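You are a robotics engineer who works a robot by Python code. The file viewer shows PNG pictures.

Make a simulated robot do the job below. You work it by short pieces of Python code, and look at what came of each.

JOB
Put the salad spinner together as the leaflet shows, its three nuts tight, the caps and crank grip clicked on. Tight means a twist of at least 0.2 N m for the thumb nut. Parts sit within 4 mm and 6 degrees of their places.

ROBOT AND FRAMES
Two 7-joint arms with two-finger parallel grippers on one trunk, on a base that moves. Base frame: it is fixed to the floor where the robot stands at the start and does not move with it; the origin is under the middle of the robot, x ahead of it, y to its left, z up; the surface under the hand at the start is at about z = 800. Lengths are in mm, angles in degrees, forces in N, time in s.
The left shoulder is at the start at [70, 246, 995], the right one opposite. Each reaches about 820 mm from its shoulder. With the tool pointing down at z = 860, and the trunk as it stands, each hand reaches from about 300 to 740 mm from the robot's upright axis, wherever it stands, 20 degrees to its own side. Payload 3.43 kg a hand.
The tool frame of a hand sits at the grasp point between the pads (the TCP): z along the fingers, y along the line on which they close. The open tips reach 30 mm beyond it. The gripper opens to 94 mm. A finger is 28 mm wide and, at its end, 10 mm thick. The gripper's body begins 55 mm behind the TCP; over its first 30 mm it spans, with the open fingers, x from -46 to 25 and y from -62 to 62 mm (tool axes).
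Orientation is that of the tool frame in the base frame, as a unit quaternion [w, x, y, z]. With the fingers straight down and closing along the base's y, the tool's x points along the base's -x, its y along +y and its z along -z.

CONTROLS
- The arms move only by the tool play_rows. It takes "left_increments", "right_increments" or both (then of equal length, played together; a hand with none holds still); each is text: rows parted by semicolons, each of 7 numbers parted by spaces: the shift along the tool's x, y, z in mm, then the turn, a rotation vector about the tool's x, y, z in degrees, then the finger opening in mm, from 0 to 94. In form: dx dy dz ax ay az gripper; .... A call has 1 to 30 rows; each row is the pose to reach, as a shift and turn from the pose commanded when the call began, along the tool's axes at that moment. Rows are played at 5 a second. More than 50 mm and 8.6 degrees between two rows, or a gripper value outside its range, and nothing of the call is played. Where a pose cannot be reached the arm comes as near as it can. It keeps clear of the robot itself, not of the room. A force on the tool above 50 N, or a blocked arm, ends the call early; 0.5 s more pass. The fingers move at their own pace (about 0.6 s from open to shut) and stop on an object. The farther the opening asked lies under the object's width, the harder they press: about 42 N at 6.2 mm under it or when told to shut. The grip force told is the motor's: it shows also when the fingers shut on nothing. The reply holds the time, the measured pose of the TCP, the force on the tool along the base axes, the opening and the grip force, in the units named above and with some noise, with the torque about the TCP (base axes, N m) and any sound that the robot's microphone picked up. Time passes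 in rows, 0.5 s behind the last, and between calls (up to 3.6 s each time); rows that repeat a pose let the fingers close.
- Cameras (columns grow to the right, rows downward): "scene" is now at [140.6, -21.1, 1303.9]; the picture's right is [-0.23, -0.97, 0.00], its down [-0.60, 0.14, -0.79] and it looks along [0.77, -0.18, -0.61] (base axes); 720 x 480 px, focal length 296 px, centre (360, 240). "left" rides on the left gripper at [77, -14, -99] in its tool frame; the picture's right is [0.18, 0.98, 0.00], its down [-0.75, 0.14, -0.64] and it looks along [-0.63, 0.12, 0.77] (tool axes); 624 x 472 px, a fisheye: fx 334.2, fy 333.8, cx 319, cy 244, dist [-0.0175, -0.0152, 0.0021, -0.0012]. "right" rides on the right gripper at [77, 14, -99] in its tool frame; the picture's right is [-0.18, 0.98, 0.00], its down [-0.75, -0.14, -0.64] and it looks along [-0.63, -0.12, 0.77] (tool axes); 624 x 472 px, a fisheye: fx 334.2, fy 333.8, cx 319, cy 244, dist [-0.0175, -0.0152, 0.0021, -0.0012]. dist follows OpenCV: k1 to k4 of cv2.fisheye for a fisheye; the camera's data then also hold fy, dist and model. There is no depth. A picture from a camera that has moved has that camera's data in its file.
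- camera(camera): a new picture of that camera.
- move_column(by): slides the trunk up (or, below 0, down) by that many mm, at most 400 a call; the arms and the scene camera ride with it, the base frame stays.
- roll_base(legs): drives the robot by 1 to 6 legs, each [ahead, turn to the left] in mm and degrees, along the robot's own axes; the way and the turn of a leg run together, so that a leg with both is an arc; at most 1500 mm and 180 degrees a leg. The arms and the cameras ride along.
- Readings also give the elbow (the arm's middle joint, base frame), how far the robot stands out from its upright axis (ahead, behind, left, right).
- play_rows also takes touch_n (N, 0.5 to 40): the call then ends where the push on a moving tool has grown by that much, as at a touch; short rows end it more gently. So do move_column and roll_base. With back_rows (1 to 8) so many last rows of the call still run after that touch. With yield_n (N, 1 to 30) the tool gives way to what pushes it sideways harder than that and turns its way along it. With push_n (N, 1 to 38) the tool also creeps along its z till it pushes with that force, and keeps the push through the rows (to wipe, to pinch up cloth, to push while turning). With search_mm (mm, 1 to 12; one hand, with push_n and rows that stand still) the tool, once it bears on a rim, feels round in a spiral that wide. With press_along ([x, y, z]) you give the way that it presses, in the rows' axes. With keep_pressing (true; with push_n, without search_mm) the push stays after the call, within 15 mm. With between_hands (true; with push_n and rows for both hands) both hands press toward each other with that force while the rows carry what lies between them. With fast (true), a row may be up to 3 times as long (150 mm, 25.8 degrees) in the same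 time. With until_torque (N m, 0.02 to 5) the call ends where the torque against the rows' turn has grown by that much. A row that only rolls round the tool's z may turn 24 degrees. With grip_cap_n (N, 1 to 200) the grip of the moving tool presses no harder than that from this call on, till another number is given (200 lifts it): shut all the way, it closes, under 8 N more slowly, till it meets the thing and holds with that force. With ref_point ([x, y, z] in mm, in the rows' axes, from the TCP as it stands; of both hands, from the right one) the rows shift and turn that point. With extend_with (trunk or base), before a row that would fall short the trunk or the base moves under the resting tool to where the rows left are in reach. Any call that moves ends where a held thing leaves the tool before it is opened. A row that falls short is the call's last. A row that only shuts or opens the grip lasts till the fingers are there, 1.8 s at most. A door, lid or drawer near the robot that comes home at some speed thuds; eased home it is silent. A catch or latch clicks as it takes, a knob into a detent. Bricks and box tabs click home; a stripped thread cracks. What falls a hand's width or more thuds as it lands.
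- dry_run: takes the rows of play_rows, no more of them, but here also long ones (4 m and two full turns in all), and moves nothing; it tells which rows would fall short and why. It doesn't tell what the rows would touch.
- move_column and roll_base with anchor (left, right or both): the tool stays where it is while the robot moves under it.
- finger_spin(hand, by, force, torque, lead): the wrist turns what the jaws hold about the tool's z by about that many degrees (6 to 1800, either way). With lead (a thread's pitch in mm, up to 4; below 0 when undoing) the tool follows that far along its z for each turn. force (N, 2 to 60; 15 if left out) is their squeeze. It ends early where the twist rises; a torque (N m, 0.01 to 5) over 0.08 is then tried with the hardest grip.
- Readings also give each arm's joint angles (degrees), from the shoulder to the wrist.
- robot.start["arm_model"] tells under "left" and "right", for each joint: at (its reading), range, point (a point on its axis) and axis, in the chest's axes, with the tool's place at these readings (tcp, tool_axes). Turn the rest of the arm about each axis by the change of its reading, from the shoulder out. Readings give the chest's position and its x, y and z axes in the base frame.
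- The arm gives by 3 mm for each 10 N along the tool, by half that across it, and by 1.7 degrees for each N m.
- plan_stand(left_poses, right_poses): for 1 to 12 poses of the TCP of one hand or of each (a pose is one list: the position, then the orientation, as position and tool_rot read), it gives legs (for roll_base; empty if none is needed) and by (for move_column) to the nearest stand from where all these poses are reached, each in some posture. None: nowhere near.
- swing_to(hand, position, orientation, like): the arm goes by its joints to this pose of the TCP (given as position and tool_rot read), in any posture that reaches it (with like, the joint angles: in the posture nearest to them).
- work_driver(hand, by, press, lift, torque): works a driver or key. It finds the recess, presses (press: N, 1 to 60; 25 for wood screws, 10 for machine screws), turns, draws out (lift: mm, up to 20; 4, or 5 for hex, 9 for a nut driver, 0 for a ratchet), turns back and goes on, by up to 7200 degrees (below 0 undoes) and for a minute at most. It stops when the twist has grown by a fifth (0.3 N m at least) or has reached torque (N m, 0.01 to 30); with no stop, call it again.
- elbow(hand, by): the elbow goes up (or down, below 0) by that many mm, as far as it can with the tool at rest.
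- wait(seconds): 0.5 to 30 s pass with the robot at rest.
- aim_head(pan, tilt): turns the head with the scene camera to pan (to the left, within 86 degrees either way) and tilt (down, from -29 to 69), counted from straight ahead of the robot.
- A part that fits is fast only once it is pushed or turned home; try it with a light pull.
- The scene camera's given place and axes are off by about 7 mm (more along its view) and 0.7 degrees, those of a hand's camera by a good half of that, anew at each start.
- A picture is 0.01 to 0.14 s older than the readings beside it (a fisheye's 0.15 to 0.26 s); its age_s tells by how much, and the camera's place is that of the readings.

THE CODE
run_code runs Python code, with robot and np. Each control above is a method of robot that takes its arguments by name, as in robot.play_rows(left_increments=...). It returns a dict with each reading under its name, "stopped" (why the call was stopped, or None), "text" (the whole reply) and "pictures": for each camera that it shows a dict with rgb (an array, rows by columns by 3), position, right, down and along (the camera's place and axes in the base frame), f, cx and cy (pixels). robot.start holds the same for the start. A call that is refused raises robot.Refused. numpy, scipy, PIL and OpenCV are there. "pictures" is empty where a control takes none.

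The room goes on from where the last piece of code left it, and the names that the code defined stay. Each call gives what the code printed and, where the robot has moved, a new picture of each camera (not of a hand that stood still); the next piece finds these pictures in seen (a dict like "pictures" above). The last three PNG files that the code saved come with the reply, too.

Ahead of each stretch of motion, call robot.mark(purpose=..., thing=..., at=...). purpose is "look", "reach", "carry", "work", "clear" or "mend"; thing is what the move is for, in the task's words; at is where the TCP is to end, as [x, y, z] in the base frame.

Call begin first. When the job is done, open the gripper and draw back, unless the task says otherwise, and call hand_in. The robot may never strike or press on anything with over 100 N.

Request:
begin()

```text
The code runs in /workdir/runs/start0.
time_s: 0.0
left_position: [513.3, 241.8, 992.4]
left_tool_rot: [0.0, 0.0, 1.0, 0.0]
left_ft_force: [0.0, 0.0, -0.1]
left_torque: [0.0, 0.01, 0.0]
left_opening: 94.1
left_grasp_force: 0.1
left_joint angles: [155.0, 27.5, 27.6, 90.7, -6.8, -94.6, 53.6]
left_elbow: [207.0, 368.0, 1222.5]
right_position: [416.0, -568.2, 960.4]
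right_tool_rot: [0.0, 0.0, 1.0, 0.0]
right_ft_force: [0.1, -0.6, -0.6]
right_torque: [-0.02, -0.02, -0.03]
right_opening: 94.2
right_grasp_force: 0.0
right_joint angles: [158.0, 13.6, -43.5, 86.0, 29.5, -81.7, -23.7]
right_elbow: [195.9, -336.0, 1243.8]
trunk travel left (down, up): [-575.0, 265.0]
robot x, y, heading: [-1.0, -1.0, 0.1]
stands out: [574.0, 272.0, 444.0, 631.0]
chest position: [-0.4, -0.4, 994.4]
chest axes: [[1.0, 0.0, -0.0001], [0.0, 1.0, 0.0001], [0.0001, -0.0001, 1.0]]
head pan, tilt: [-13.1, 37.9]
at 0 s; pictures: scene, right, left
```

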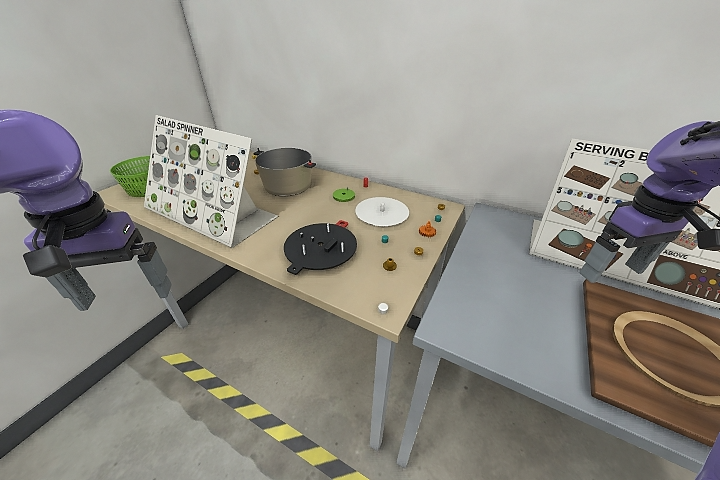

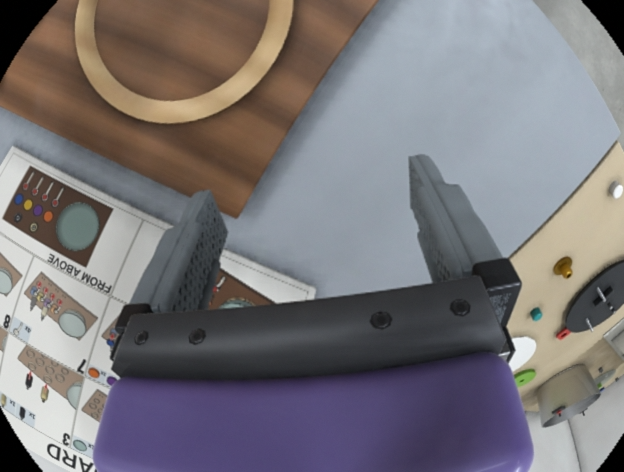

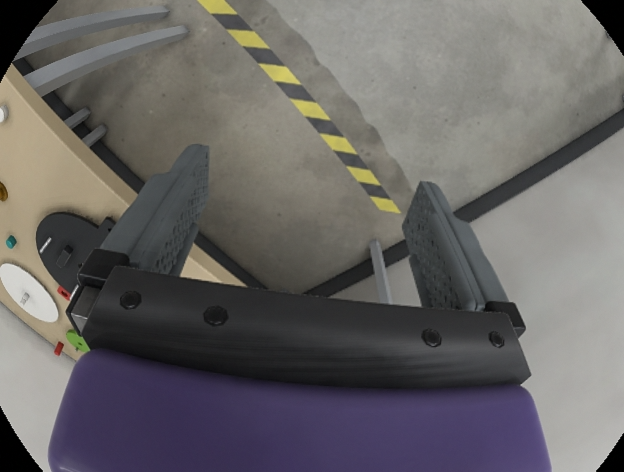

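```python
import numpy as np, cv2, json
from PIL import Image
from scipy.spatial.transform import Rotation as R
print(robot.start.keys())
print({k:v for k,v in robot.start.items() if k not in('pictures','text')})
for k,p in robot.start['pictures'].items():
    print(k,{a:b for a,b in p.items() if a!='rgb'})
def crop(p,x0,y0,x1,y1,s=4,name='crop.png',grid=0):
    im=p['rgb'] if isinstance(p,dict) else p
    im=np.asarray(im).astype(np.uint8)
    c=cv2.resize(im[y0:y1,x0:x1],None,fx=s,fy=s,interpolation=cv2.INTER_CUBIC)
    if grid:
        c=c.copy()
        for x in range((x0//grid+1)*grid,x1,grid):
            X=int((x-x0+0.5)*s); cv2.line(c,(X,0),(X,8),(255,0,0),1); cv2.putText(c,str(x),(X-12,20),0,0.4,(255,0,0),1)
        for y in range((y0//grid+1)*grid,y1,grid):
            Y=int((y-y0+0.5)*s); cv2.line(c,(0,Y),(8,Y),(255,0,0),1); cv2.putText(c,str(y),(10,Y+4),0,0.4,(255,0,0),1)
    Image.fromarray(c).save(name); return c
S0=robot.start['pictures']['scene']
crop(S0,90,100,290,260,6,'a.png',20)
crop(S0,240,130,480,350,5,'b.png',20)
```

```text
dict_keys(['stopped', 'text', 'time_s', 'left_position', 'left_tool_rot', 'left_ft_force', 'left_torque', 'left_opening', 'left_grasp_force', 'left_joint angles', 'left_elbow', 'right_position', 'right_tool_rot', 'right_ft_force', 'right_torque', 'right_opening', 'right_grasp_force', 'right_joint angles', 'right_elbow', 'trunk travel left (down, up)', 'robot x, y, heading', 'stands out', 'chest position', 'chest axes', 'head pan, tilt', 'pictures', 'arm_model'])
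{'stopped': None, 'time_s': 0.0, 'left_position': [513.3, 241.8, 992.4], 'left_tool_rot': [0.0, 0.0, 1.0, 0.0], 'left_ft_force': [0.0, 0.0, -0.1], 'left_torque': [0.0, 0.01, 0.0], 'left_opening': 94.1, 'left_grasp_force': 0.1, 'left_joint angles': [155.0, 27.5, 27.6, 90.7, -6.8, -94.6, 53.6], 'left_elbow': [207.0, 368.0, 1222.5], 'right_position': [416.0, -568.2, 960.4], 'right_tool_rot': [0.0, 0.0, 1.0, 0.0], 'right_ft_force': [0.1, -0.6, -0.6], 'right_torque': [-0.02, -0.02, -0.03], 'right_opening': 94.2, 'right_grasp_force': 0.0, 'right_joint angles': [158.0, 13.6, -43.5, 86.0, 29.5, -81.7, -23.7], 'right_elbow': [195.9, -336.0, 1243.8], 'trunk travel left (down, up)': [-575.0, 265.0], 'robot x, y, heading': [-1.0, -1.0, 0.1], 'stands out': [574.0, 272.0, 444.0, 631.0], 'chest position': [-0.4, -0.4, 994.4], 'chest axes': [[1.0, 0.0, -0.0001], [0.0, 1.0, 0.0001], [0.0001, -0.0001, 1.0]], 'head pan, tilt': [-13.1, 37.9], 'arm_model': {'left': {'at': [155.03, 27.46, 27.64, 90.71, -6.78, -94.56, 53.61], 'range': [[-66.0, 170.0], [-23.0, 147.0], [-147.0, 147.0], [2.0, 144.0], [-164.0, 164.0], [-164.0, 164.0], [-172.0, 172.0]], 'point': [[69.9, 177.1, 0.1], [69.9, 246.4, 0.1], [102.4, 286.4, 69.9], [204.8, 367.7, 227.6], [311.3, 336.5, 231.1], [513.5, 241.6, 187.9], [513.5, 241.6, 132.9]], 'axis': [[0.0, -1.0, 0.0001], [-0.9066, 0.0, 0.422], [-0.3745, -0.4612, -0.8044], [0.2481, 0.7861, -0.5662], [-0.8887, 0.4173, 0.1899], [-0.6973, -0.5138, 0.4998], [-0.0007, 0.0001, 1.0]], 'slides': [False, False, False, False, False, False, False], 'tcp': [513.6, 241.6, -2.1], 'tool_axes': [[-1.0, -0.0003, -0.0007], [-0.0003, 1.0, -0.0001], [0.0007, -0.0001, -1.0]]}, 'right': {'at': [158.0, 13.63, -43.46, 86.0, 29.48, -81.7, -23.65], 'range': [[-66.0, 170.0], [-23.0, 147.0], [-147.0, 147.0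], [2.0, 144.0], [-164.0, 164.0], [-164.0, 164.0], [-172.0, 172.0]], 'point': [[69.9, -177.0, 0.1], [69.9, -246.2, 0.1], [101.5, -266.7, 78.4], [193.4, -334.2, 248.5], [271.0, -413.0, 237.7], [415.7, -568.4, 156.2], [415.7, -568.4, 101.2]], 'axis': [[0.0, -1.0, 0.0001], [0.9272, 0.0, -0.3745], [0.364, -0.2356, 0.9011], [0.7018, 0.7055, -0.0991], [0.6363, -0.6833, -0.3582], [-0.3473, -0.7932, -0.5002], [0.0002, -0.0001, -1.0]], 'slides': [False, False, False, False, False, False, False], 'tcp': [415.8, -568.4, -33.8], 'tool_axes': [[-1.0, -0.0001, -0.0002], [-0.0001, 1.0, -0.0001], [0.0002, -0.0001, -1.0]]}}}
scene {'position': array([ 140.6,  -21.1, 1303.9]), 'right': array([-0.227 , -0.9739,  0.    ]), 'down': array([-0.5983,  0.1395, -0.789 ]), 'along': array([ 0.7684, -0.1791, -0.6144]), 'f': 296.3, 'cx': 360.0, 'cy': 240.0, 'age_s': 0.037}
right {'position': array([ 340.1, -553.8, 1059.8]), 'right': array([ 0.1844,  0.9828, -0.0017]), 'down': array([ 0.7552, -0.1406,  0.6402]), 'along': array([ 0.6291, -0.1193, -0.7682]), 'f': 334.2, 'cx': 319.0, 'cy': 244.0, 'fy': 333.8, 'dist': array([-0.0175, -0.0152,  0.0021, -0.0012]), 'model': 'fisheye', 'age_s': 0.2}
left {'position': array([ 437.7,  227.8, 1091.4]), 'right': array([-1.849e-01,  9.828e-01, -4.000e-04]), 'down': array([0.7526, 0.1418, 0.643 ]), 'along': array([ 0.632 ,  0.1185, -0.7659]), 'f': 334.2, 'cx': 319.0, 'cy': 244.0, 'fy': 333.8, 'dist': array([-0.0175, -0.0152,  0.0021, -0.0012]), 'model': 'fisheye', 'age_s': 0.214}
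at 0 s; pictures: a.png, b.png
```

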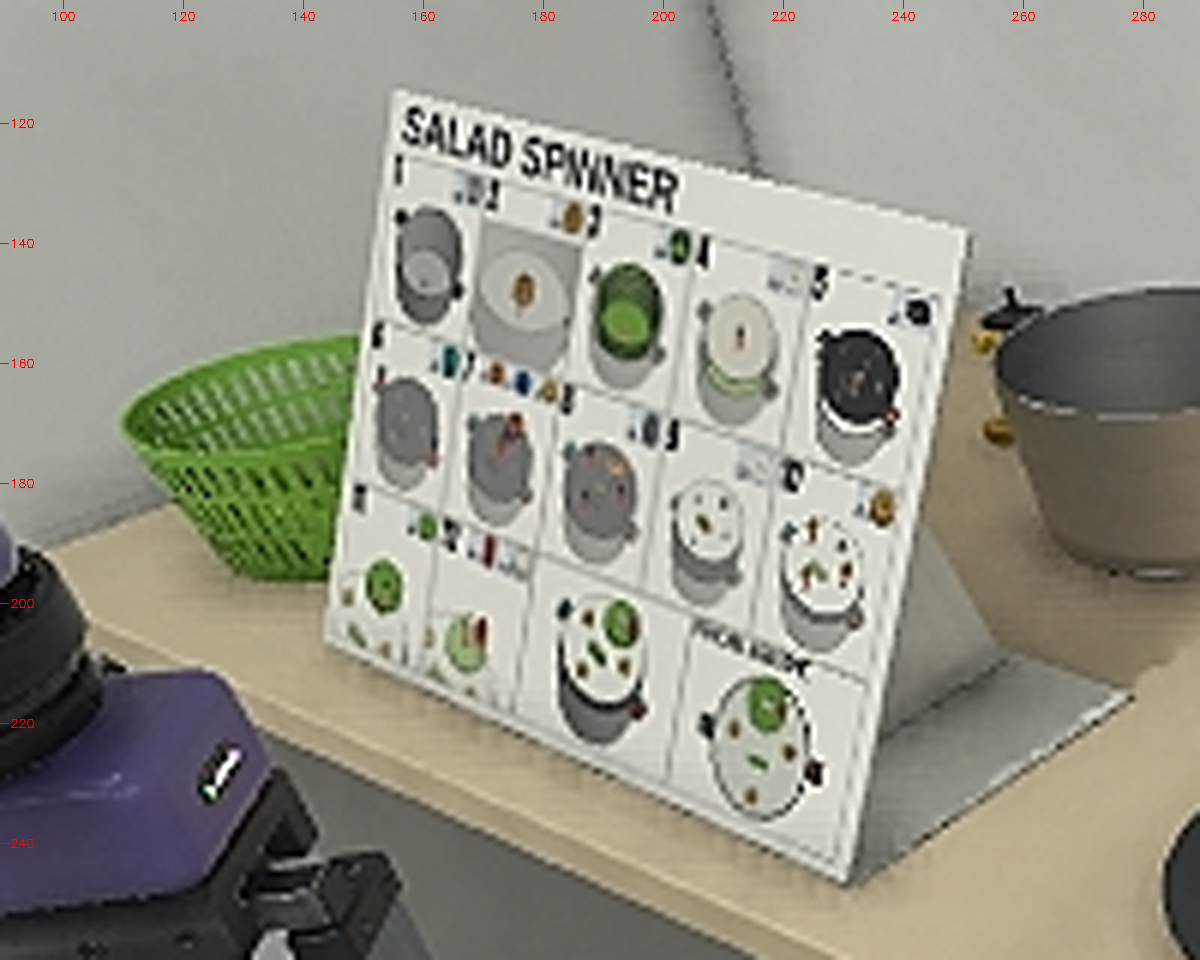

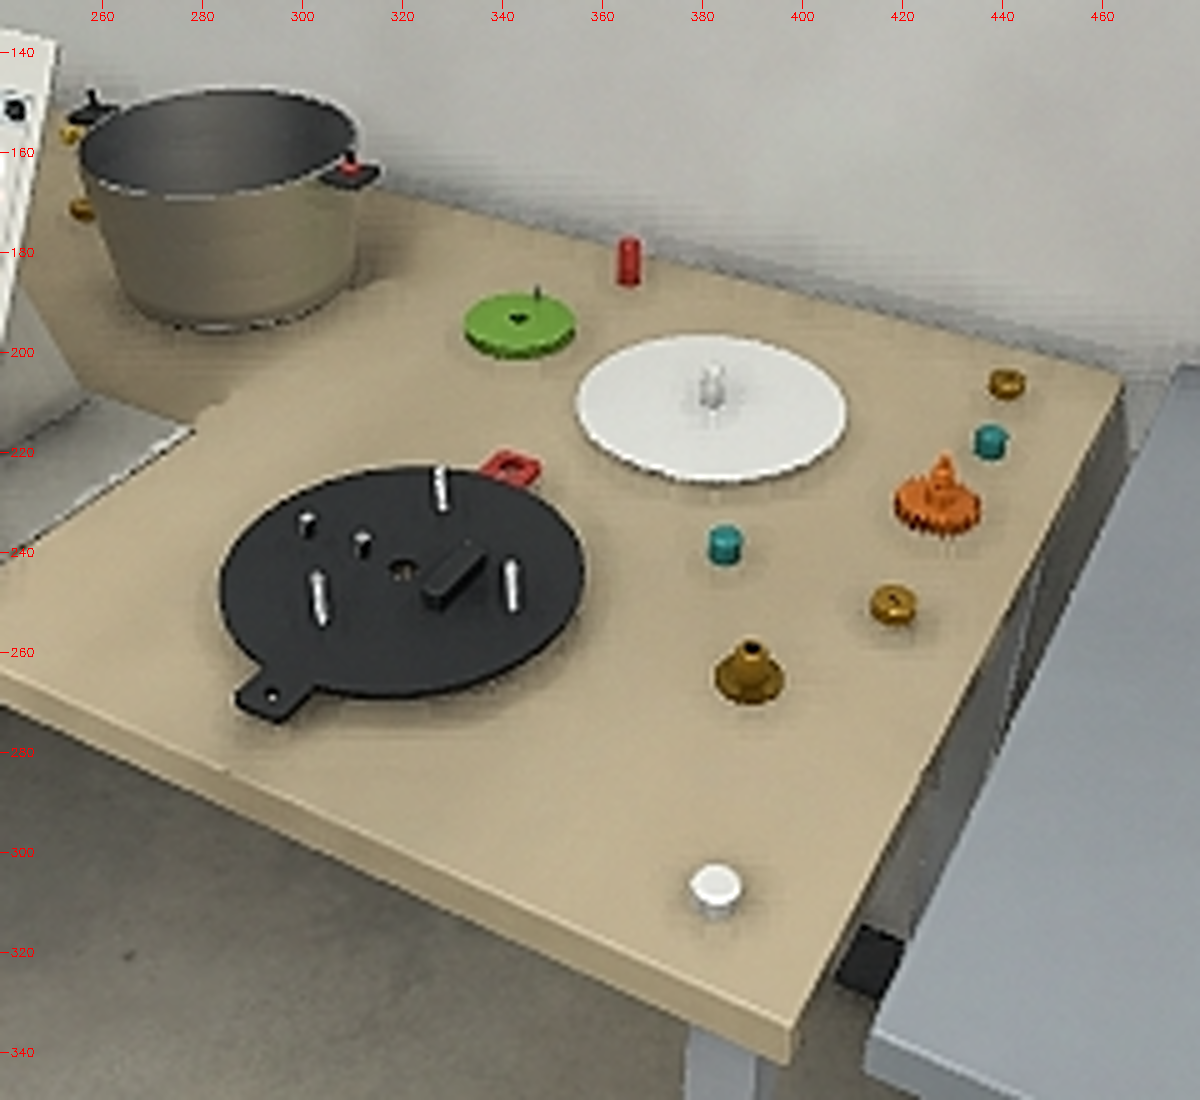

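```python
def ray(p,u,v):
    if p.get('model')=='fisheye':
        K=np.array([[p['f'],0,p['cx']],[0,p['fy'],p['cy']],[0,0,1.]])
        xd=(u-p['cx'])/p['f']; yd=(v-p['cy'])/p['fy']; td=np.hypot(xd,yd); k=p['dist']
        t=td
        for _ in range(20):
            t=td/(1+k[0]*t**2+k[1]*t**4+k[2]*t**6+k[3]*t**8)
        c=np.array([np.sin(t)*xd/max(td,1e-9),np.sin(t)*yd/max(td,1e-9),np.cos(t)])
    else:
        c=np.array([(u-p['cx'])/p['f'],(v-p['cy'])/p['f'],1.])
    d=c[0]*np.array(p['right'])+c[1]*np.array(p['down'])+c[2]*np.array(p['along'])
    return d/np.linalg.norm(d)
def onz(p,u,v,z):
    d=ray(p,u,v); o=np.array(p['position']); return o+d*(z-o[2])/d[2]
def proj(p,X):
    X=np.atleast_2d(np.array(X,float))-np.array(p['position'])
    c=np.stack([X@np.array(p['right']),X@np.array(p['down']),X@np.array(p['along'])],1)
    if p.get('model')=='fisheye':
        r=np.hypot(c[:,0],c[:,1]); t=np.arctan2(r,c[:,2]); k=p['dist']
        td=t*(1+k[0]*t**2+k[1]*t**4+k[2]*t**6+k[3]*t**8)
        s=td/np.maximum(r,1e-9)
        uv=np.stack([p['cx']+p['f']*c[:,0]*s,p['cy']+p['fy']*c[:,1]*s],1)
    else:
        uv=np.stack([p['cx']+p['f']*c[:,0]/c[:,2],p['cy']+p['f']*c[:,1]/c[:,2]],1)
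    return uv if len(uv)>1 else uv[0]
def tri(obs):
    A=np.zeros((3,3));b=np.zeros(3)
    for p,u,v in obs:
        d=ray(p,u,v);M=np.eye(3)-np.outer(d,d);A+=M;b+=M@np.array(p['position'])
    X=np.linalg.solve(A,b)
    return X,[np.round(proj(p,X)-[u,v],1) for p,u,v in obs]
np.set_printoptions(precision=1,suppress=True,linewidth=160)
pts={'corner_fr':(398,334),'corner_br':(464,206),'corner_fl':(97,194),'leafL':(143,206),'leafR':(231,247),'bowl':(286,188),'lid':(320,246),'white':(382,212),'green':(343,195),'red':(365,186),'basket':(140,192),'cap':(383,309),'cone':(389,265),'front':(240,263),'gray_fl':(413,337),'gray_bl':(476,203)}
for k,(u,v) in pts.items(): print(k,onz(S0,u,v,800))
Rr=robot.start['pictures']['right']; Ll=robot.start['pictures']['left']
print(tri([(S0,383,307),(Rr,617,189),(Ll,2,114)]))
print(tri([(S0,384.5,239),(Rr,536,314),(Ll,11,242)]))
print(tri([(S0,365,182),(Ll,59,348)]))
for u,v in [(177,357),(360,478)]: print(onz(S0,u,v,0))
for u,v in [(183,327),(376,447),(402,465)]: print(onz(S0,u,v,0))
```

```text
corner_fr [ 460.8 -172.5  800. ]
corner_br [ 869.1 -537.6  800. ]
corner_fl [1229.3  658.8  800. ]
leafL [1105.7  477.3  800. ]
leafR [819.7 176.5 800. ]
bowl [1125.3   20.9  800. ]
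lid [769.6 -56.9 800. ]
white [ 894.9 -268.1  800. ]
green [1029.3 -168.2  800. ]
red [1076.  -257.7  800. ]
basket [1211.3  518.9  800. ]
cap [ 526.6 -161.4  800. ]
cone [ 655.4 -215.5  800. ]
front [747.6 147.6 800. ]
gray_fl [ 447.7 -198.7  800. ]
gray_bl [ 877.3 -585.5  800. ]
(array([ 548.2, -178.5,  780.1]), [array([ 4.1, -1.1]), array([ 3.6, -0.2]), array([4.7, 0.1])])
(array([ 789.3, -259. ,  779.4]), [array([ 4.5, -1.6]), array([ 3.9, -0.1]), array([ 4.6, -0.8])])
(array([1078.1, -257.5,  816.9]), [array([-0.1, -0.5]), array([-0. , -0.8])])
[1087.4  651.3    0. ]
[441.3 -91.1   0. ]
[1263.   662.6    0. ]
[ 518.9 -171.3    0. ]
[ 443.5 -248.     0. ]
at 0 s; pictures: none, as the robot has not moved
```

```python
O=np.array([461,-172,0.]); hd=np.radians(-42.3)
N=np.array([np.cos(hd),np.sin(hd),0]); U=np.array([-np.sin(hd),np.cos(hd),0])
def T(X): X=np.array(X,float)-O; return np.array([X@N,X@U,X[2]])
def B(n,u,z): return O+n*N+u*U+np.array([0,0,z])
crop(S0,0,230,360,480,3,'a.png',20)
for u,v in [(2,458),(100,385),(165,333),(240,275)]: print('wall',onz(S0,u,v,0),T(onz(S0,u,v,0)))
for k,(u,v) in pts.items(): print(k,T(onz(S0,u,v,800)))
print('robot',T([0,0,0]))
for u,v in [(177,357),(360,478)]: print(T(onz(S0,u,v,0)))
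for u,v in [(183,327),(376,447),(402,465)]: print(T(onz(S0,u,v,0)))
print(T(robot.start['left_position']),T(robot.start['right_position']))
crop(S0,400,100,720,480,3,'b.png',20)
```

```text
wall [ 798.  1179.5    0. ] [-660.3 1226.4    0. ]
wall [1020.   948.2    0. ] [-340.4 1204.8    0. ]
wall [1244.8  743.7    0. ] [ -36.6 1204.8    0. ]
wall [1595.7  406.     0. ] [ 450.2 1191.2    0. ]
corner_fr [  0.2  -0.5 800. ]
corner_br [547.9   4.3 800. ]
corner_fl [   9.1 1131.5  800. ]
leafL [ 39.8 914.1 800. ]
leafR [ 30.8 499.1 800. ]
bowl [361.6 589.8 800. ]
lid [150.8 292.8 800. ]
white [385.6 220.9 800. ]
green [417.8 385.3 800. ]
red [512.6 350.5 800. ]
basket [  90.  1015.9  800. ]
cap [ 41.4  52.  800. ]
cone [173.   98.7 800. ]
front [ -3.1 429.2 800. ]
gray_fl [  8.2 -28.7 800. ]
gray_bl [586.2 -25.6 800. ]
robot [-456.7 -183.     0. ]
[ -90.8 1030.5    0. ]
[-69.   46.5   0. ]
[  31.5 1157.1    0. ]
[42.3 39.5  0. ]
[ 38.2 -68.    0. ]
[-239.8  341.3  992.4] [ 233.4 -323.3  960.4]
at 0 s; pictures: a.png, b.png
```

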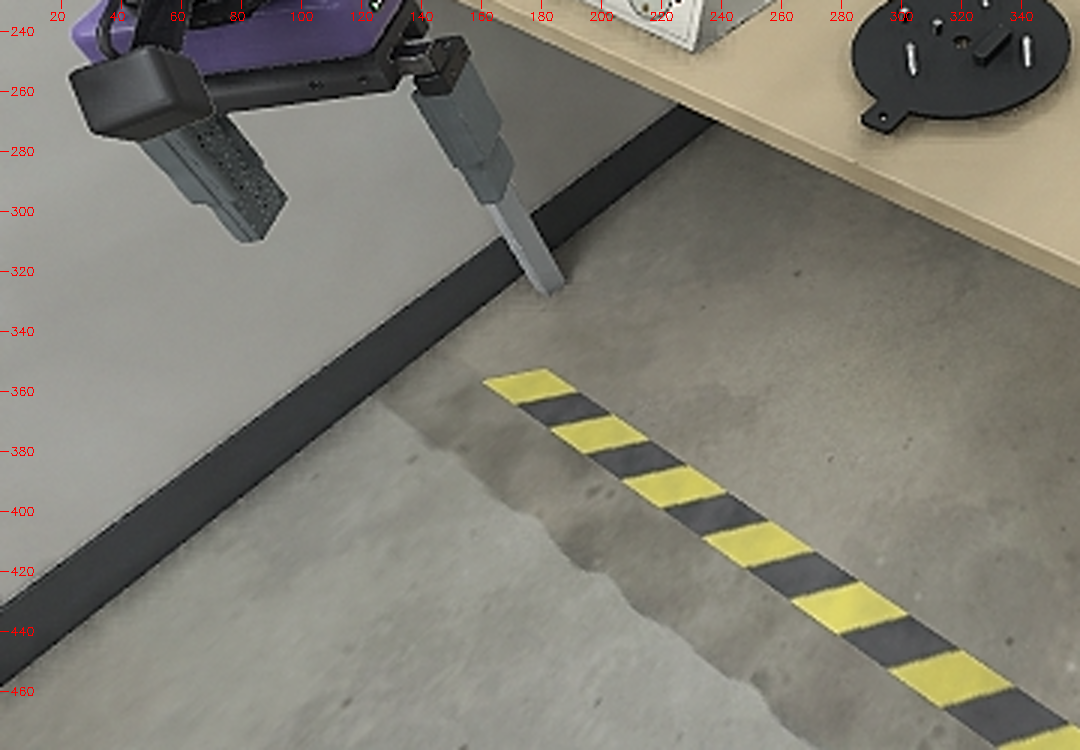

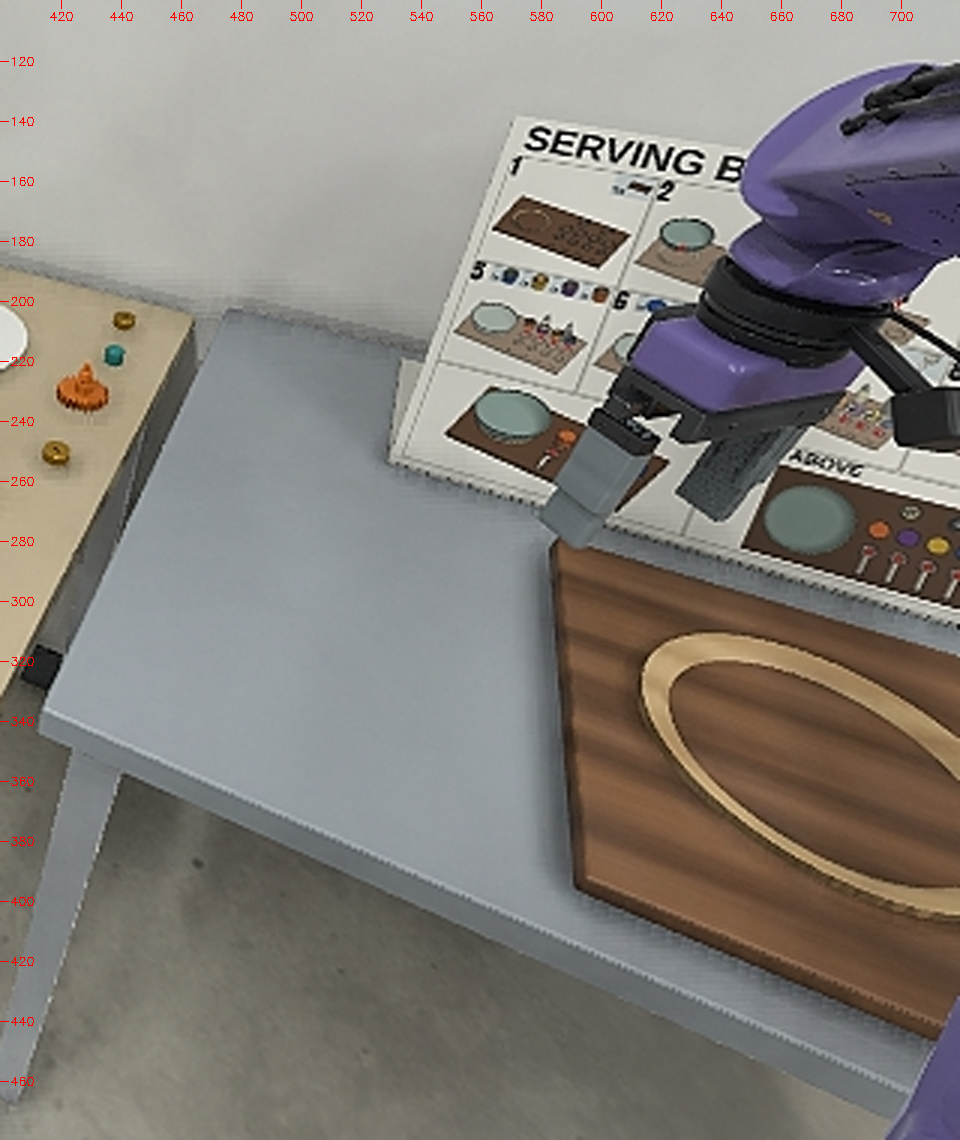

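```python
def onplane(p,u,v,P0,nrm):
    d=ray(p,u,v); o=np.array(p['position']); return o+d*((np.array(P0)-o)@nrm)/(d@nrm)
print(T(onplane(S0,155,114,B(0,914,0),U)),T(onplane(S0,251,138,B(0,499,0),U)))
robot.mark(purpose='look',thing='floor on the way to the table',at=robot.start['left_position'])
r=robot.aim_head(pan=35,tilt=62)
print(r['text'])
```

```text
[ 190.2  914.  1049.5] [ 178.9  499.  1048.4]
time_s: 1.6
left_position: [513.3, 241.8, 992.4]
left_tool_rot: [0.0, 0.0, 1.0, 0.0]
left_ft_force: [-0.1, 0.4, -0.1]
left_torque: [0.03, 0.01, -0.05]
left_opening: 94.1
left_grasp_force: 0.1
left_joint angles: [155.0, 27.5, 27.6, 90.7, -6.8, -94.6, 53.6]
left_elbow: [207.0, 368.0, 1222.5]
right_position: [416.0, -568.2, 960.4]
right_tool_rot: [0.0, 0.0, 1.0, 0.0]
right_ft_force: [-0.6, 0.4, -1.4]
right_torque: [-0.01, 0.0, 0.0]
right_opening: 94.2
right_grasp_force: 0.2
right_joint angles: [158.0, 13.6, -43.5, 86.0, 29.5, -81.7, -23.7]
right_elbow: [195.9, -336.0, 1243.8]
trunk travel left (down, up): [-575.0, 265.0]
robot x, y, heading: [-1.0, -1.0, 0.1]
stands out: [574.0, 272.0, 444.0, 631.0]
chest position: [-0.4, -0.4, 994.4]
chest axes: [[1.0, 0.0, -0.0001], [0.0, 1.0, 0.0001], [0.0001, -0.0001, 1.0]]
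head pan, tilt: [35.0, 62.0]
at 2 s; pictures: scene
```

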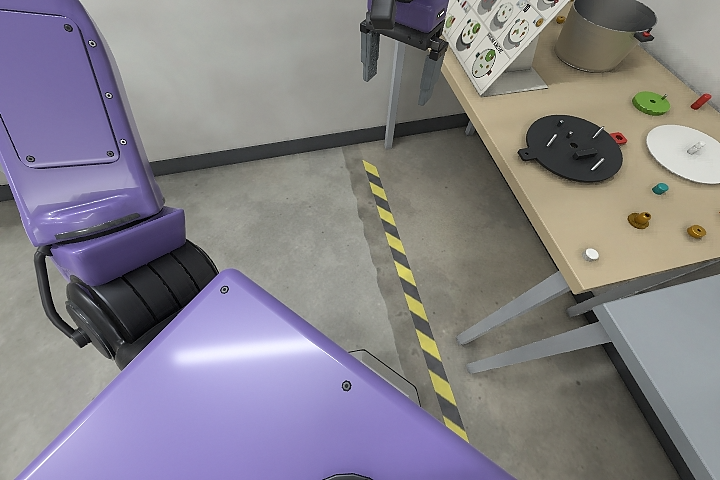

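```python
S1=seen['scene']; print({a:b for a,b in S1.items() if a!='rgb'})
crop(S1,320,320,480,460,6,'a.png',20)
for z in (100,200,300,400): print(z,[onz(S1,u,v,z) for u,v in [(350,351),(365,350),(414,386),(421,405)]])
for z in (1050,1100,1150): print(z,[onz(S1,u,v,z) for u,v in [(228,267),(510,478),(20,478)]])
print(T(tri([(S0,383,307),(S1,592,254)])[0]),tri([(S0,383,307),(S1,592,254)]))
for u,v in [(575,292),(443,45)]: print(T(onz(S1,u,v,800)))
for u,v in [(460,342),(389,148),(470,133),(20,197),(340,146)]: print(T(onz(S1,u,v,0)))
```

```text
{'position': array([ 106. ,   39. , 1269.5]), 'right': array([ 0.6, -0.8, -0. ]), 'down': array([-0.7, -0.5, -0.5]), 'along': array([ 0.4,  0.3, -0.9]), 'f': 296.3, 'cx': 360.0, 'cy': 240.0, 'age_s': 0.036}
100 [array([209.3, 156.9, 100. ]), array([244.3, 113.1, 100. ]), array([244.4, -97.5, 100. ]), array([ 207.1, -146.9,  100. ])]
200 [array([200.5, 146.8, 200. ]), array([232.5, 106.7, 200. ]), array([232.6, -85.9, 200. ]), array([ 198.5, -131. ,  200. ])]
300 [array([191.7, 136.7, 300. ]), array([220.6, 100.4, 300. ]), array([220.7, -74.2, 300. ]), array([ 189.8, -115.1,  300. ])]
400 [array([182.8, 126.6, 400. ]), array([208.8,  94.1, 400. ]), array([208.9, -62.5, 400. ]), array([181.2, -99.2, 400. ])]
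1050 [array([ 120.9,  178.3, 1050. ]), array([ 122.2,  -57.3, 1050. ]), array([ -43. ,  178.8, 1050. ])]
1100 [array([ 117.5,  146.6, 1100. ]), array([ 118.5,  -35.4, 1100. ]), array([  -9.,  147., 1100.])]
1150 [array([ 114.1,  114.8, 1150. ]), array([ 114.8,  -13.4, 1150. ]), array([  24.9,  115.1, 1150. ])]
[ 42.6  48.6 801. ] (array([ 525.2, -164.7,  801. ]), [array([1.7, 1.9]), array([-0. , -3.1])])
[-26.9 -11.8 800. ]
[  7.6 703.2 800. ]
[39.5 22.   0. ]
[  41.4 1127.1    0. ]
[ 547.8 1137.7    0. ]
[-1942.9  1217.9     0. ]
[-233.2 1205.4    0. ]
at 2 s; pictures: a.png
```

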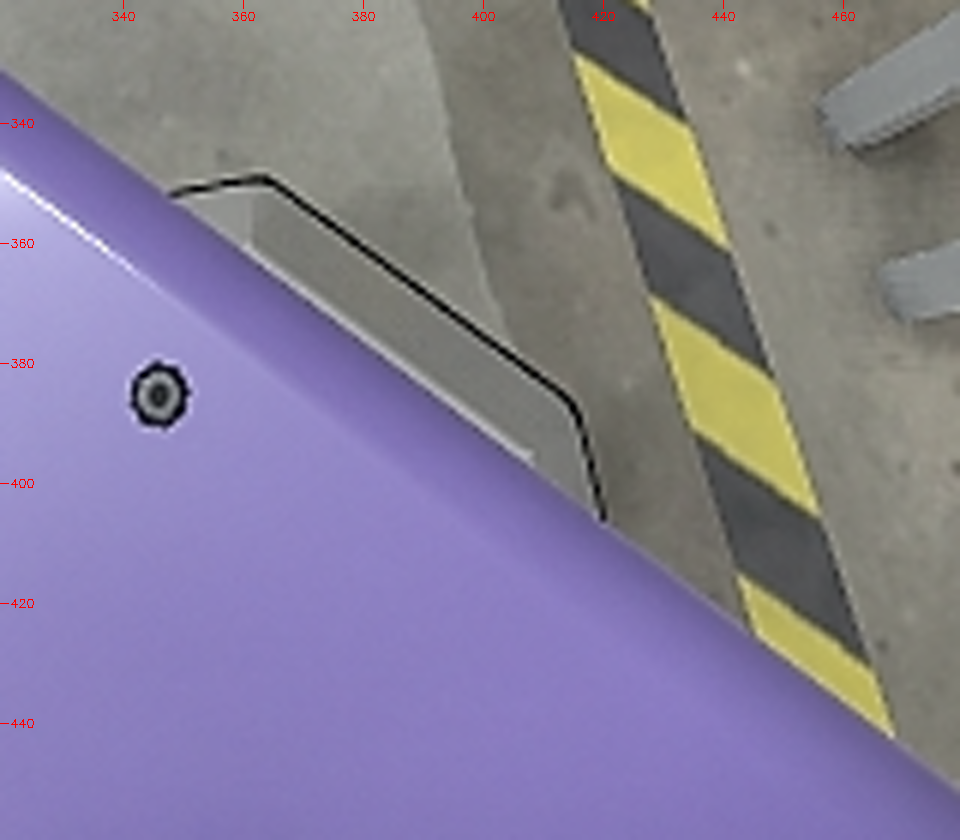

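```python
def sim(state,legs,steps=30):
    n,u,h=state; out=[]
    for a,t in legs:
        for i in range(steps):
            hm=np.radians(h+t/steps/2); n+=a/steps*np.cos(hm); u+=a/steps*np.sin(hm); h+=t/steps; out.append((n,u,h))
    return np.array(out)
def pt(path,x,y):
    h=np.radians(path[:,2]); return np.stack([path[:,0]+x*np.cos(h)-y*np.sin(h),path[:,1]+x*np.sin(h)+y*np.cos(h)],1)
legs=[[120,62],[500,0],[150,-104.3]]
P=sim((-457,-183,42.4),legs); print(P[[29,59,89]])
for nm,(x,y) in dict(L=(513,242),Lel=(207,368),Rr=(416,-568),Rel=(196,-336)).items():
    q=pt(P,x,y); print(nm,q.min(0),q.max(0)); 
print(pt(P,416,-568)[::6])
```

```text
[[-424.4  -73.5  104.4]
 [-548.7  410.8  104.4]
 [-469.   513.7    0.1]]
L [-910.7  351.8] [  43.5 1038. ]
Lel [-956.6   35.5] [-262.7  927. ]
Rr [-102.  -294.2] [264.4 955. ]
Rel [-272.4 -282.7] [-43.8 684.2]
[[ 240.7 -294.2]
 [ 264.1 -123.8]
 [ 250.4   47.6]
 [ 200.2  212.1]
 [ 115.9  362. ]
 [  18.2  486.8]
 [  -6.7  583.7]
 [ -31.5  680.5]
 [ -56.4  777.4]
 [ -81.3  874.2]
 [ -70.9  931.7]
 [  81.2  757.2]
 [ 161.2  540. ]
 [ 158.6  308.5]
 [  73.8   93.1]]
at 2 s; pictures: none, as the robot has not moved
```

```python
def brief(r):
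    keys=['time_s','left_position','left_tool_rot','left_ft_force','left_opening','left_grasp_force','right_position','right_tool_rot','right_ft_force','right_opening','right_grasp_force','robot x, y, heading','stopped']
    print({k:r.get(k) for k in keys})
robot.mark(purpose='reach',thing='salad spinner table and leaflet',at=list(B(43,756,1152)))
r=robot.move_column(by=160); print(r['stopped'])
r=robot.roll_base(legs=[[120,62],[500,0],[150,-104.3]]); print(r['text'])
r=robot.aim_head(pan=5,tilt=48)
print(T(r['chest position']))
```

```text
None
time_s: 14.2
left_position: [1002.2, 356.5, 1152.4]
left_tool_rot: [0.001, 0.358, 0.934, 0.0]
left_ft_force: [-1.3, -0.1, -0.1]
left_torque: [0.04, 0.0, -0.03]
left_opening: 94.1
left_grasp_force: 0.1
left_joint angles: [155.2, 27.3, 27.4, 90.7, -6.6, -94.5, 53.4]
left_elbow: [856.3, 657.3, 1383.5]
right_position: [386.7, -179.5, 1121.0]
right_tool_rot: [0.0, 0.359, 0.933, 0.001]
right_ft_force: [0.5, 0.2, -0.3]
right_torque: [-0.02, 0.03, 0.0]
right_opening: 94.2
right_grasp_force: 0.0
right_joint angles: [158.2, 13.7, -43.4, 86.1, 29.3, -81.7, -23.6]
right_elbow: [379.1, 142.1, 1403.1]
trunk travel left (down, up): [-735.0, 105.0]
robot x, y, heading: [459.1, 519.9, -42.0]
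stands out: [574.0, 272.0, 444.0, 630.0]
chest position: [457.8, 521.6, 1154.5]
chest axes: [[0.7426, -0.6697, -0.0001], [0.6697, 0.7426, -0.0004], [0.0003, 0.0002, 1.0]]
head pan, tilt: [35.0, 62.0]
cut short: leg 3
[-469.1  510.4 1154.5]
at 16 s; pictures: scene, right, left
```

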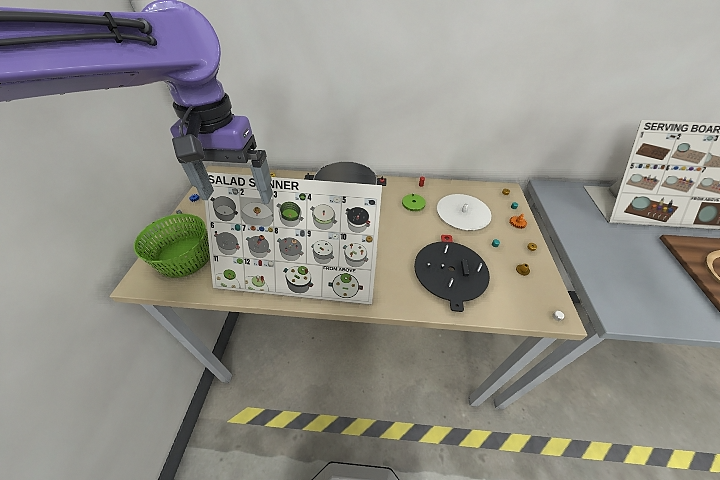

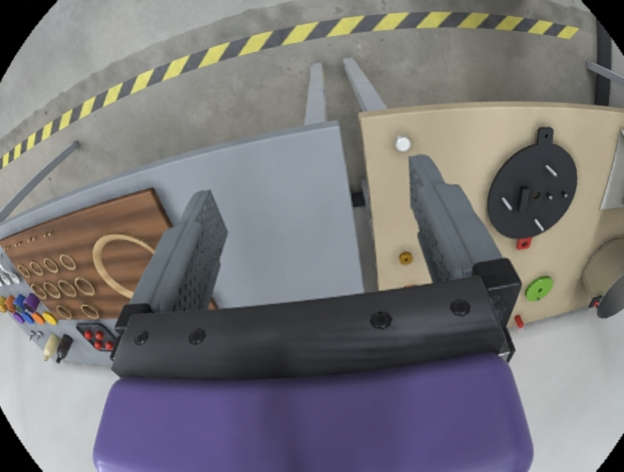

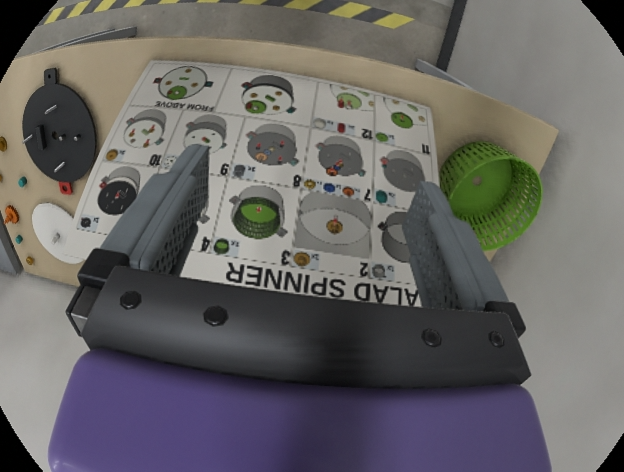

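```python
def shot(cam,n=1):
    ps=[robot.camera(camera=cam)['pictures'][cam] for _ in range(n)]
    p=dict(ps[-1]); p['rgb']=np.mean([q['rgb'].astype(float) for q in ps],0).astype(np.uint8)
    for k in ('position','right','down','along'): p[k]=np.mean([q[k] for q in ps],0)
    return p
def rect(p,P0,ex,ey,w,h,s,name=None):
    xs,ys=np.meshgrid(np.arange(int(w*s))/s,np.arange(int(h*s))/s)
    X=P0+xs.reshape(-1,1)*ex+ys.reshape(-1,1)*ey
    uv=proj(p,X).reshape(xs.shape+(2,)).astype(np.float32)
    im=cv2.remap(np.asarray(p['rgb']),uv[...,0],uv[...,1],cv2.INTER_CUBIC)
    if name: Image.fromarray(im).save(name)
    return im
def sharp(im,s=2,a=1.0):
    b=cv2.GaussianBlur(im,(0,0),s); return np.clip(im.astype(float)*(1+a)-a*b,0,255).astype(np.uint8)
L2=shot('left',5); S2=shot('scene',5); R2=shot('right',3)
TL=B(188,925,1055); ey=B(35,0,800)-B(185,0,1049); ey/=np.linalg.norm(ey)
Image.fromarray(sharp(rect(L2,TL,-U,ey,440,310,3.2),3,1)).save('a.png')
Image.fromarray(sharp(rect(S2,TL,-U,ey,440,310,3.2),3,.5)).save('b.png')
crop(S2,120,140,420,320,4,'c.png',20);
```

```text
at 16 s; pictures: a.png, b.png, c.png
```

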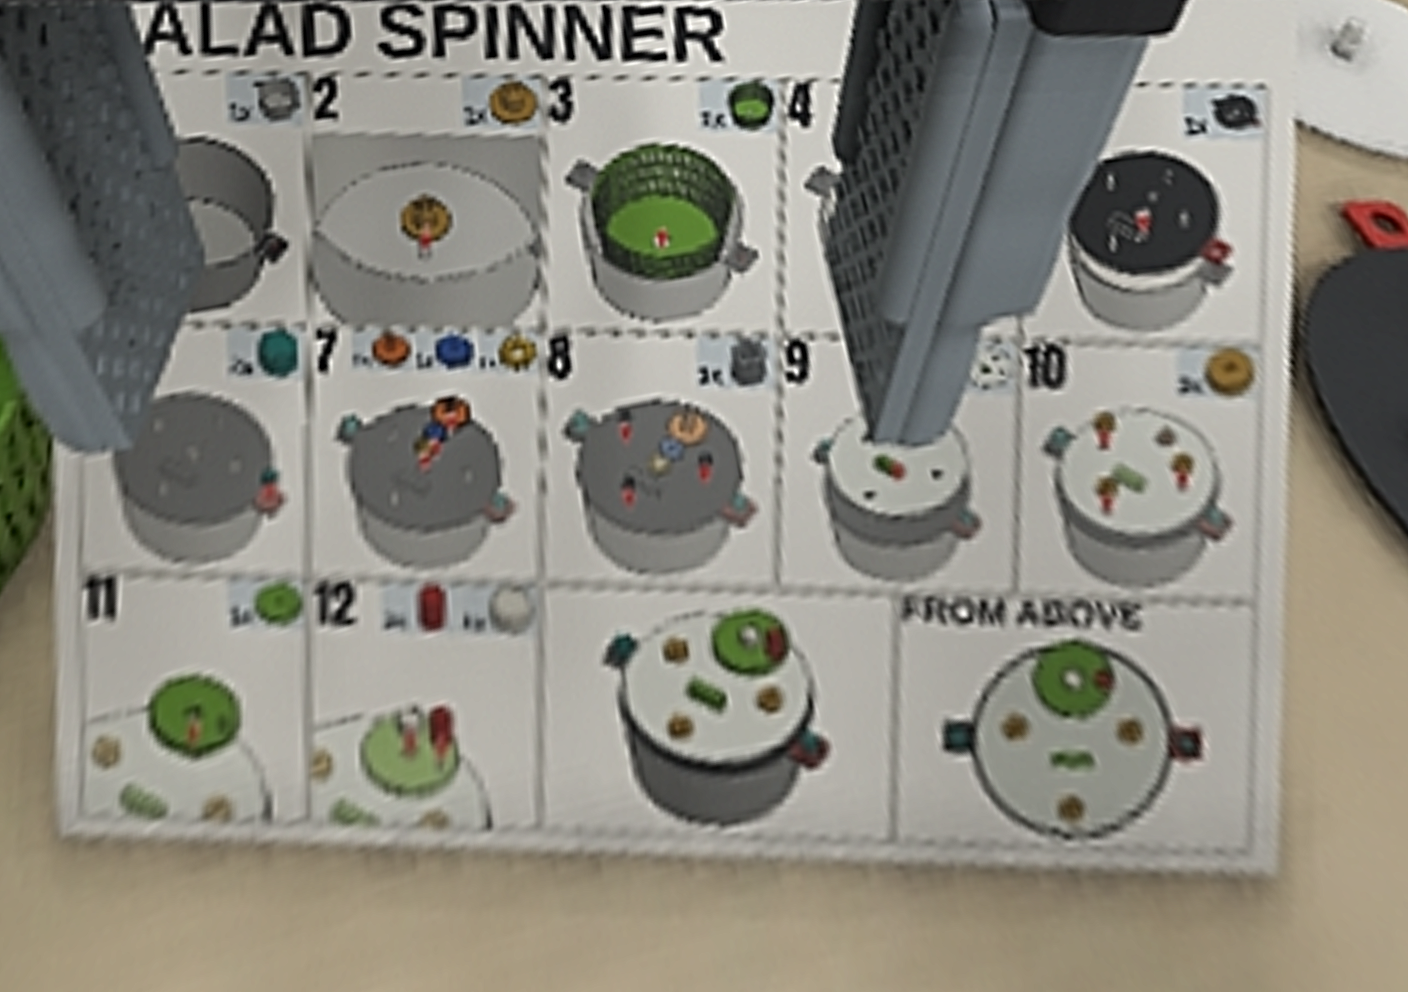

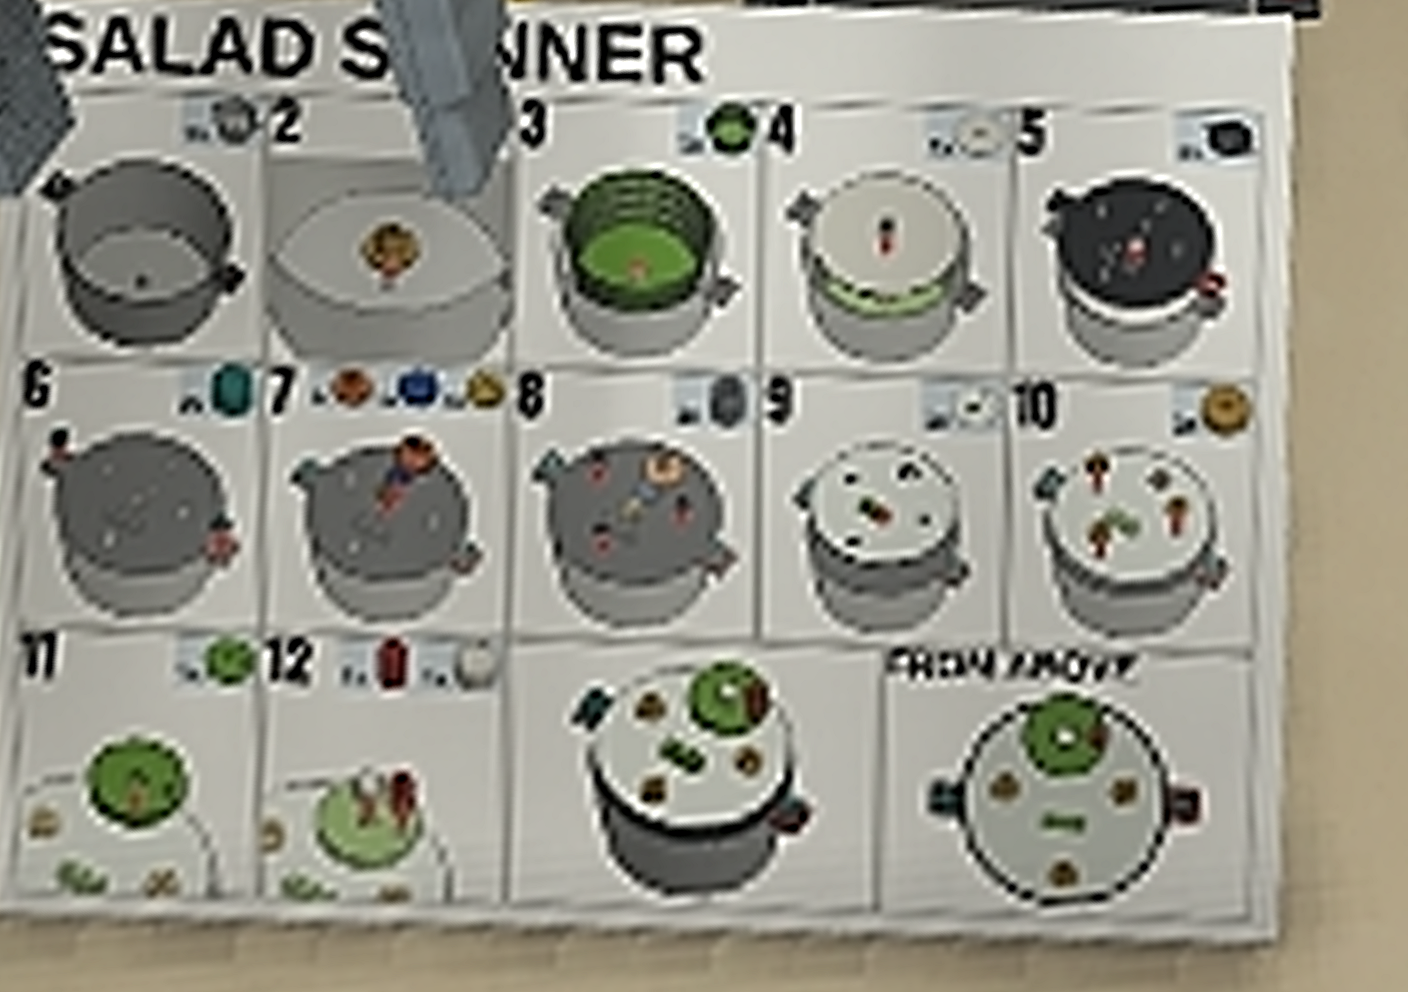

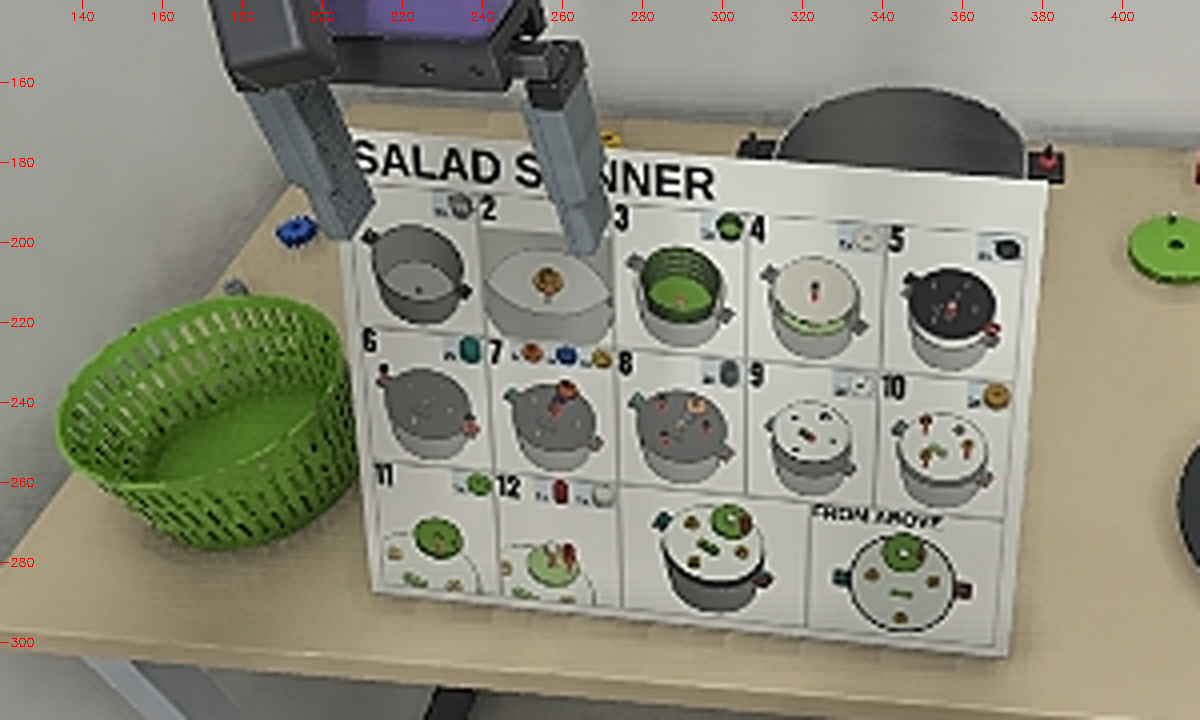

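```python
def topview(p,n0,n1,u0,u1,z=800,s=2,name=None,grid=50):
    im=rect(p,B(n1,u1,z),-U,-N,u1-u0,n1-n0,s).copy()
    if grid:
        for u in range(int(np.ceil(u0/grid))*grid,int(u1),grid):
            X=int(round((u1-u)*s)); cv2.line(im,(X,0),(X,8),(255,0,0),1); cv2.putText(im,str(u),(X-12,20),0,0.4,(255,0,0),1)
            for n in range(int(np.ceil(n0/grid))*grid,int(n1),grid):
                Y=int(round((n1-n)*s)); cv2.drawMarker(im,(X,Y),(255,0,0),cv2.MARKER_CROSS,5,1)
        for n in range(int(np.ceil(n0/grid))*grid,int(n1),grid):
            Y=int(round((n1-n)*s)); cv2.putText(im,str(n),(2,Y+4),0,0.4,(255,0,0),1)
    if name: Image.fromarray(im).save(name)
    return im
topview(S2,-50,620,-60,1220,800,1.1,'a.png')
topview(R2,-50,620,-60,700,800,1.5,'b.png')
topview(L2,-50,620,-60,1220,800,1.1,'c.png');
```

```text
at 16 s; pictures: a.png, b.png, c.png
```

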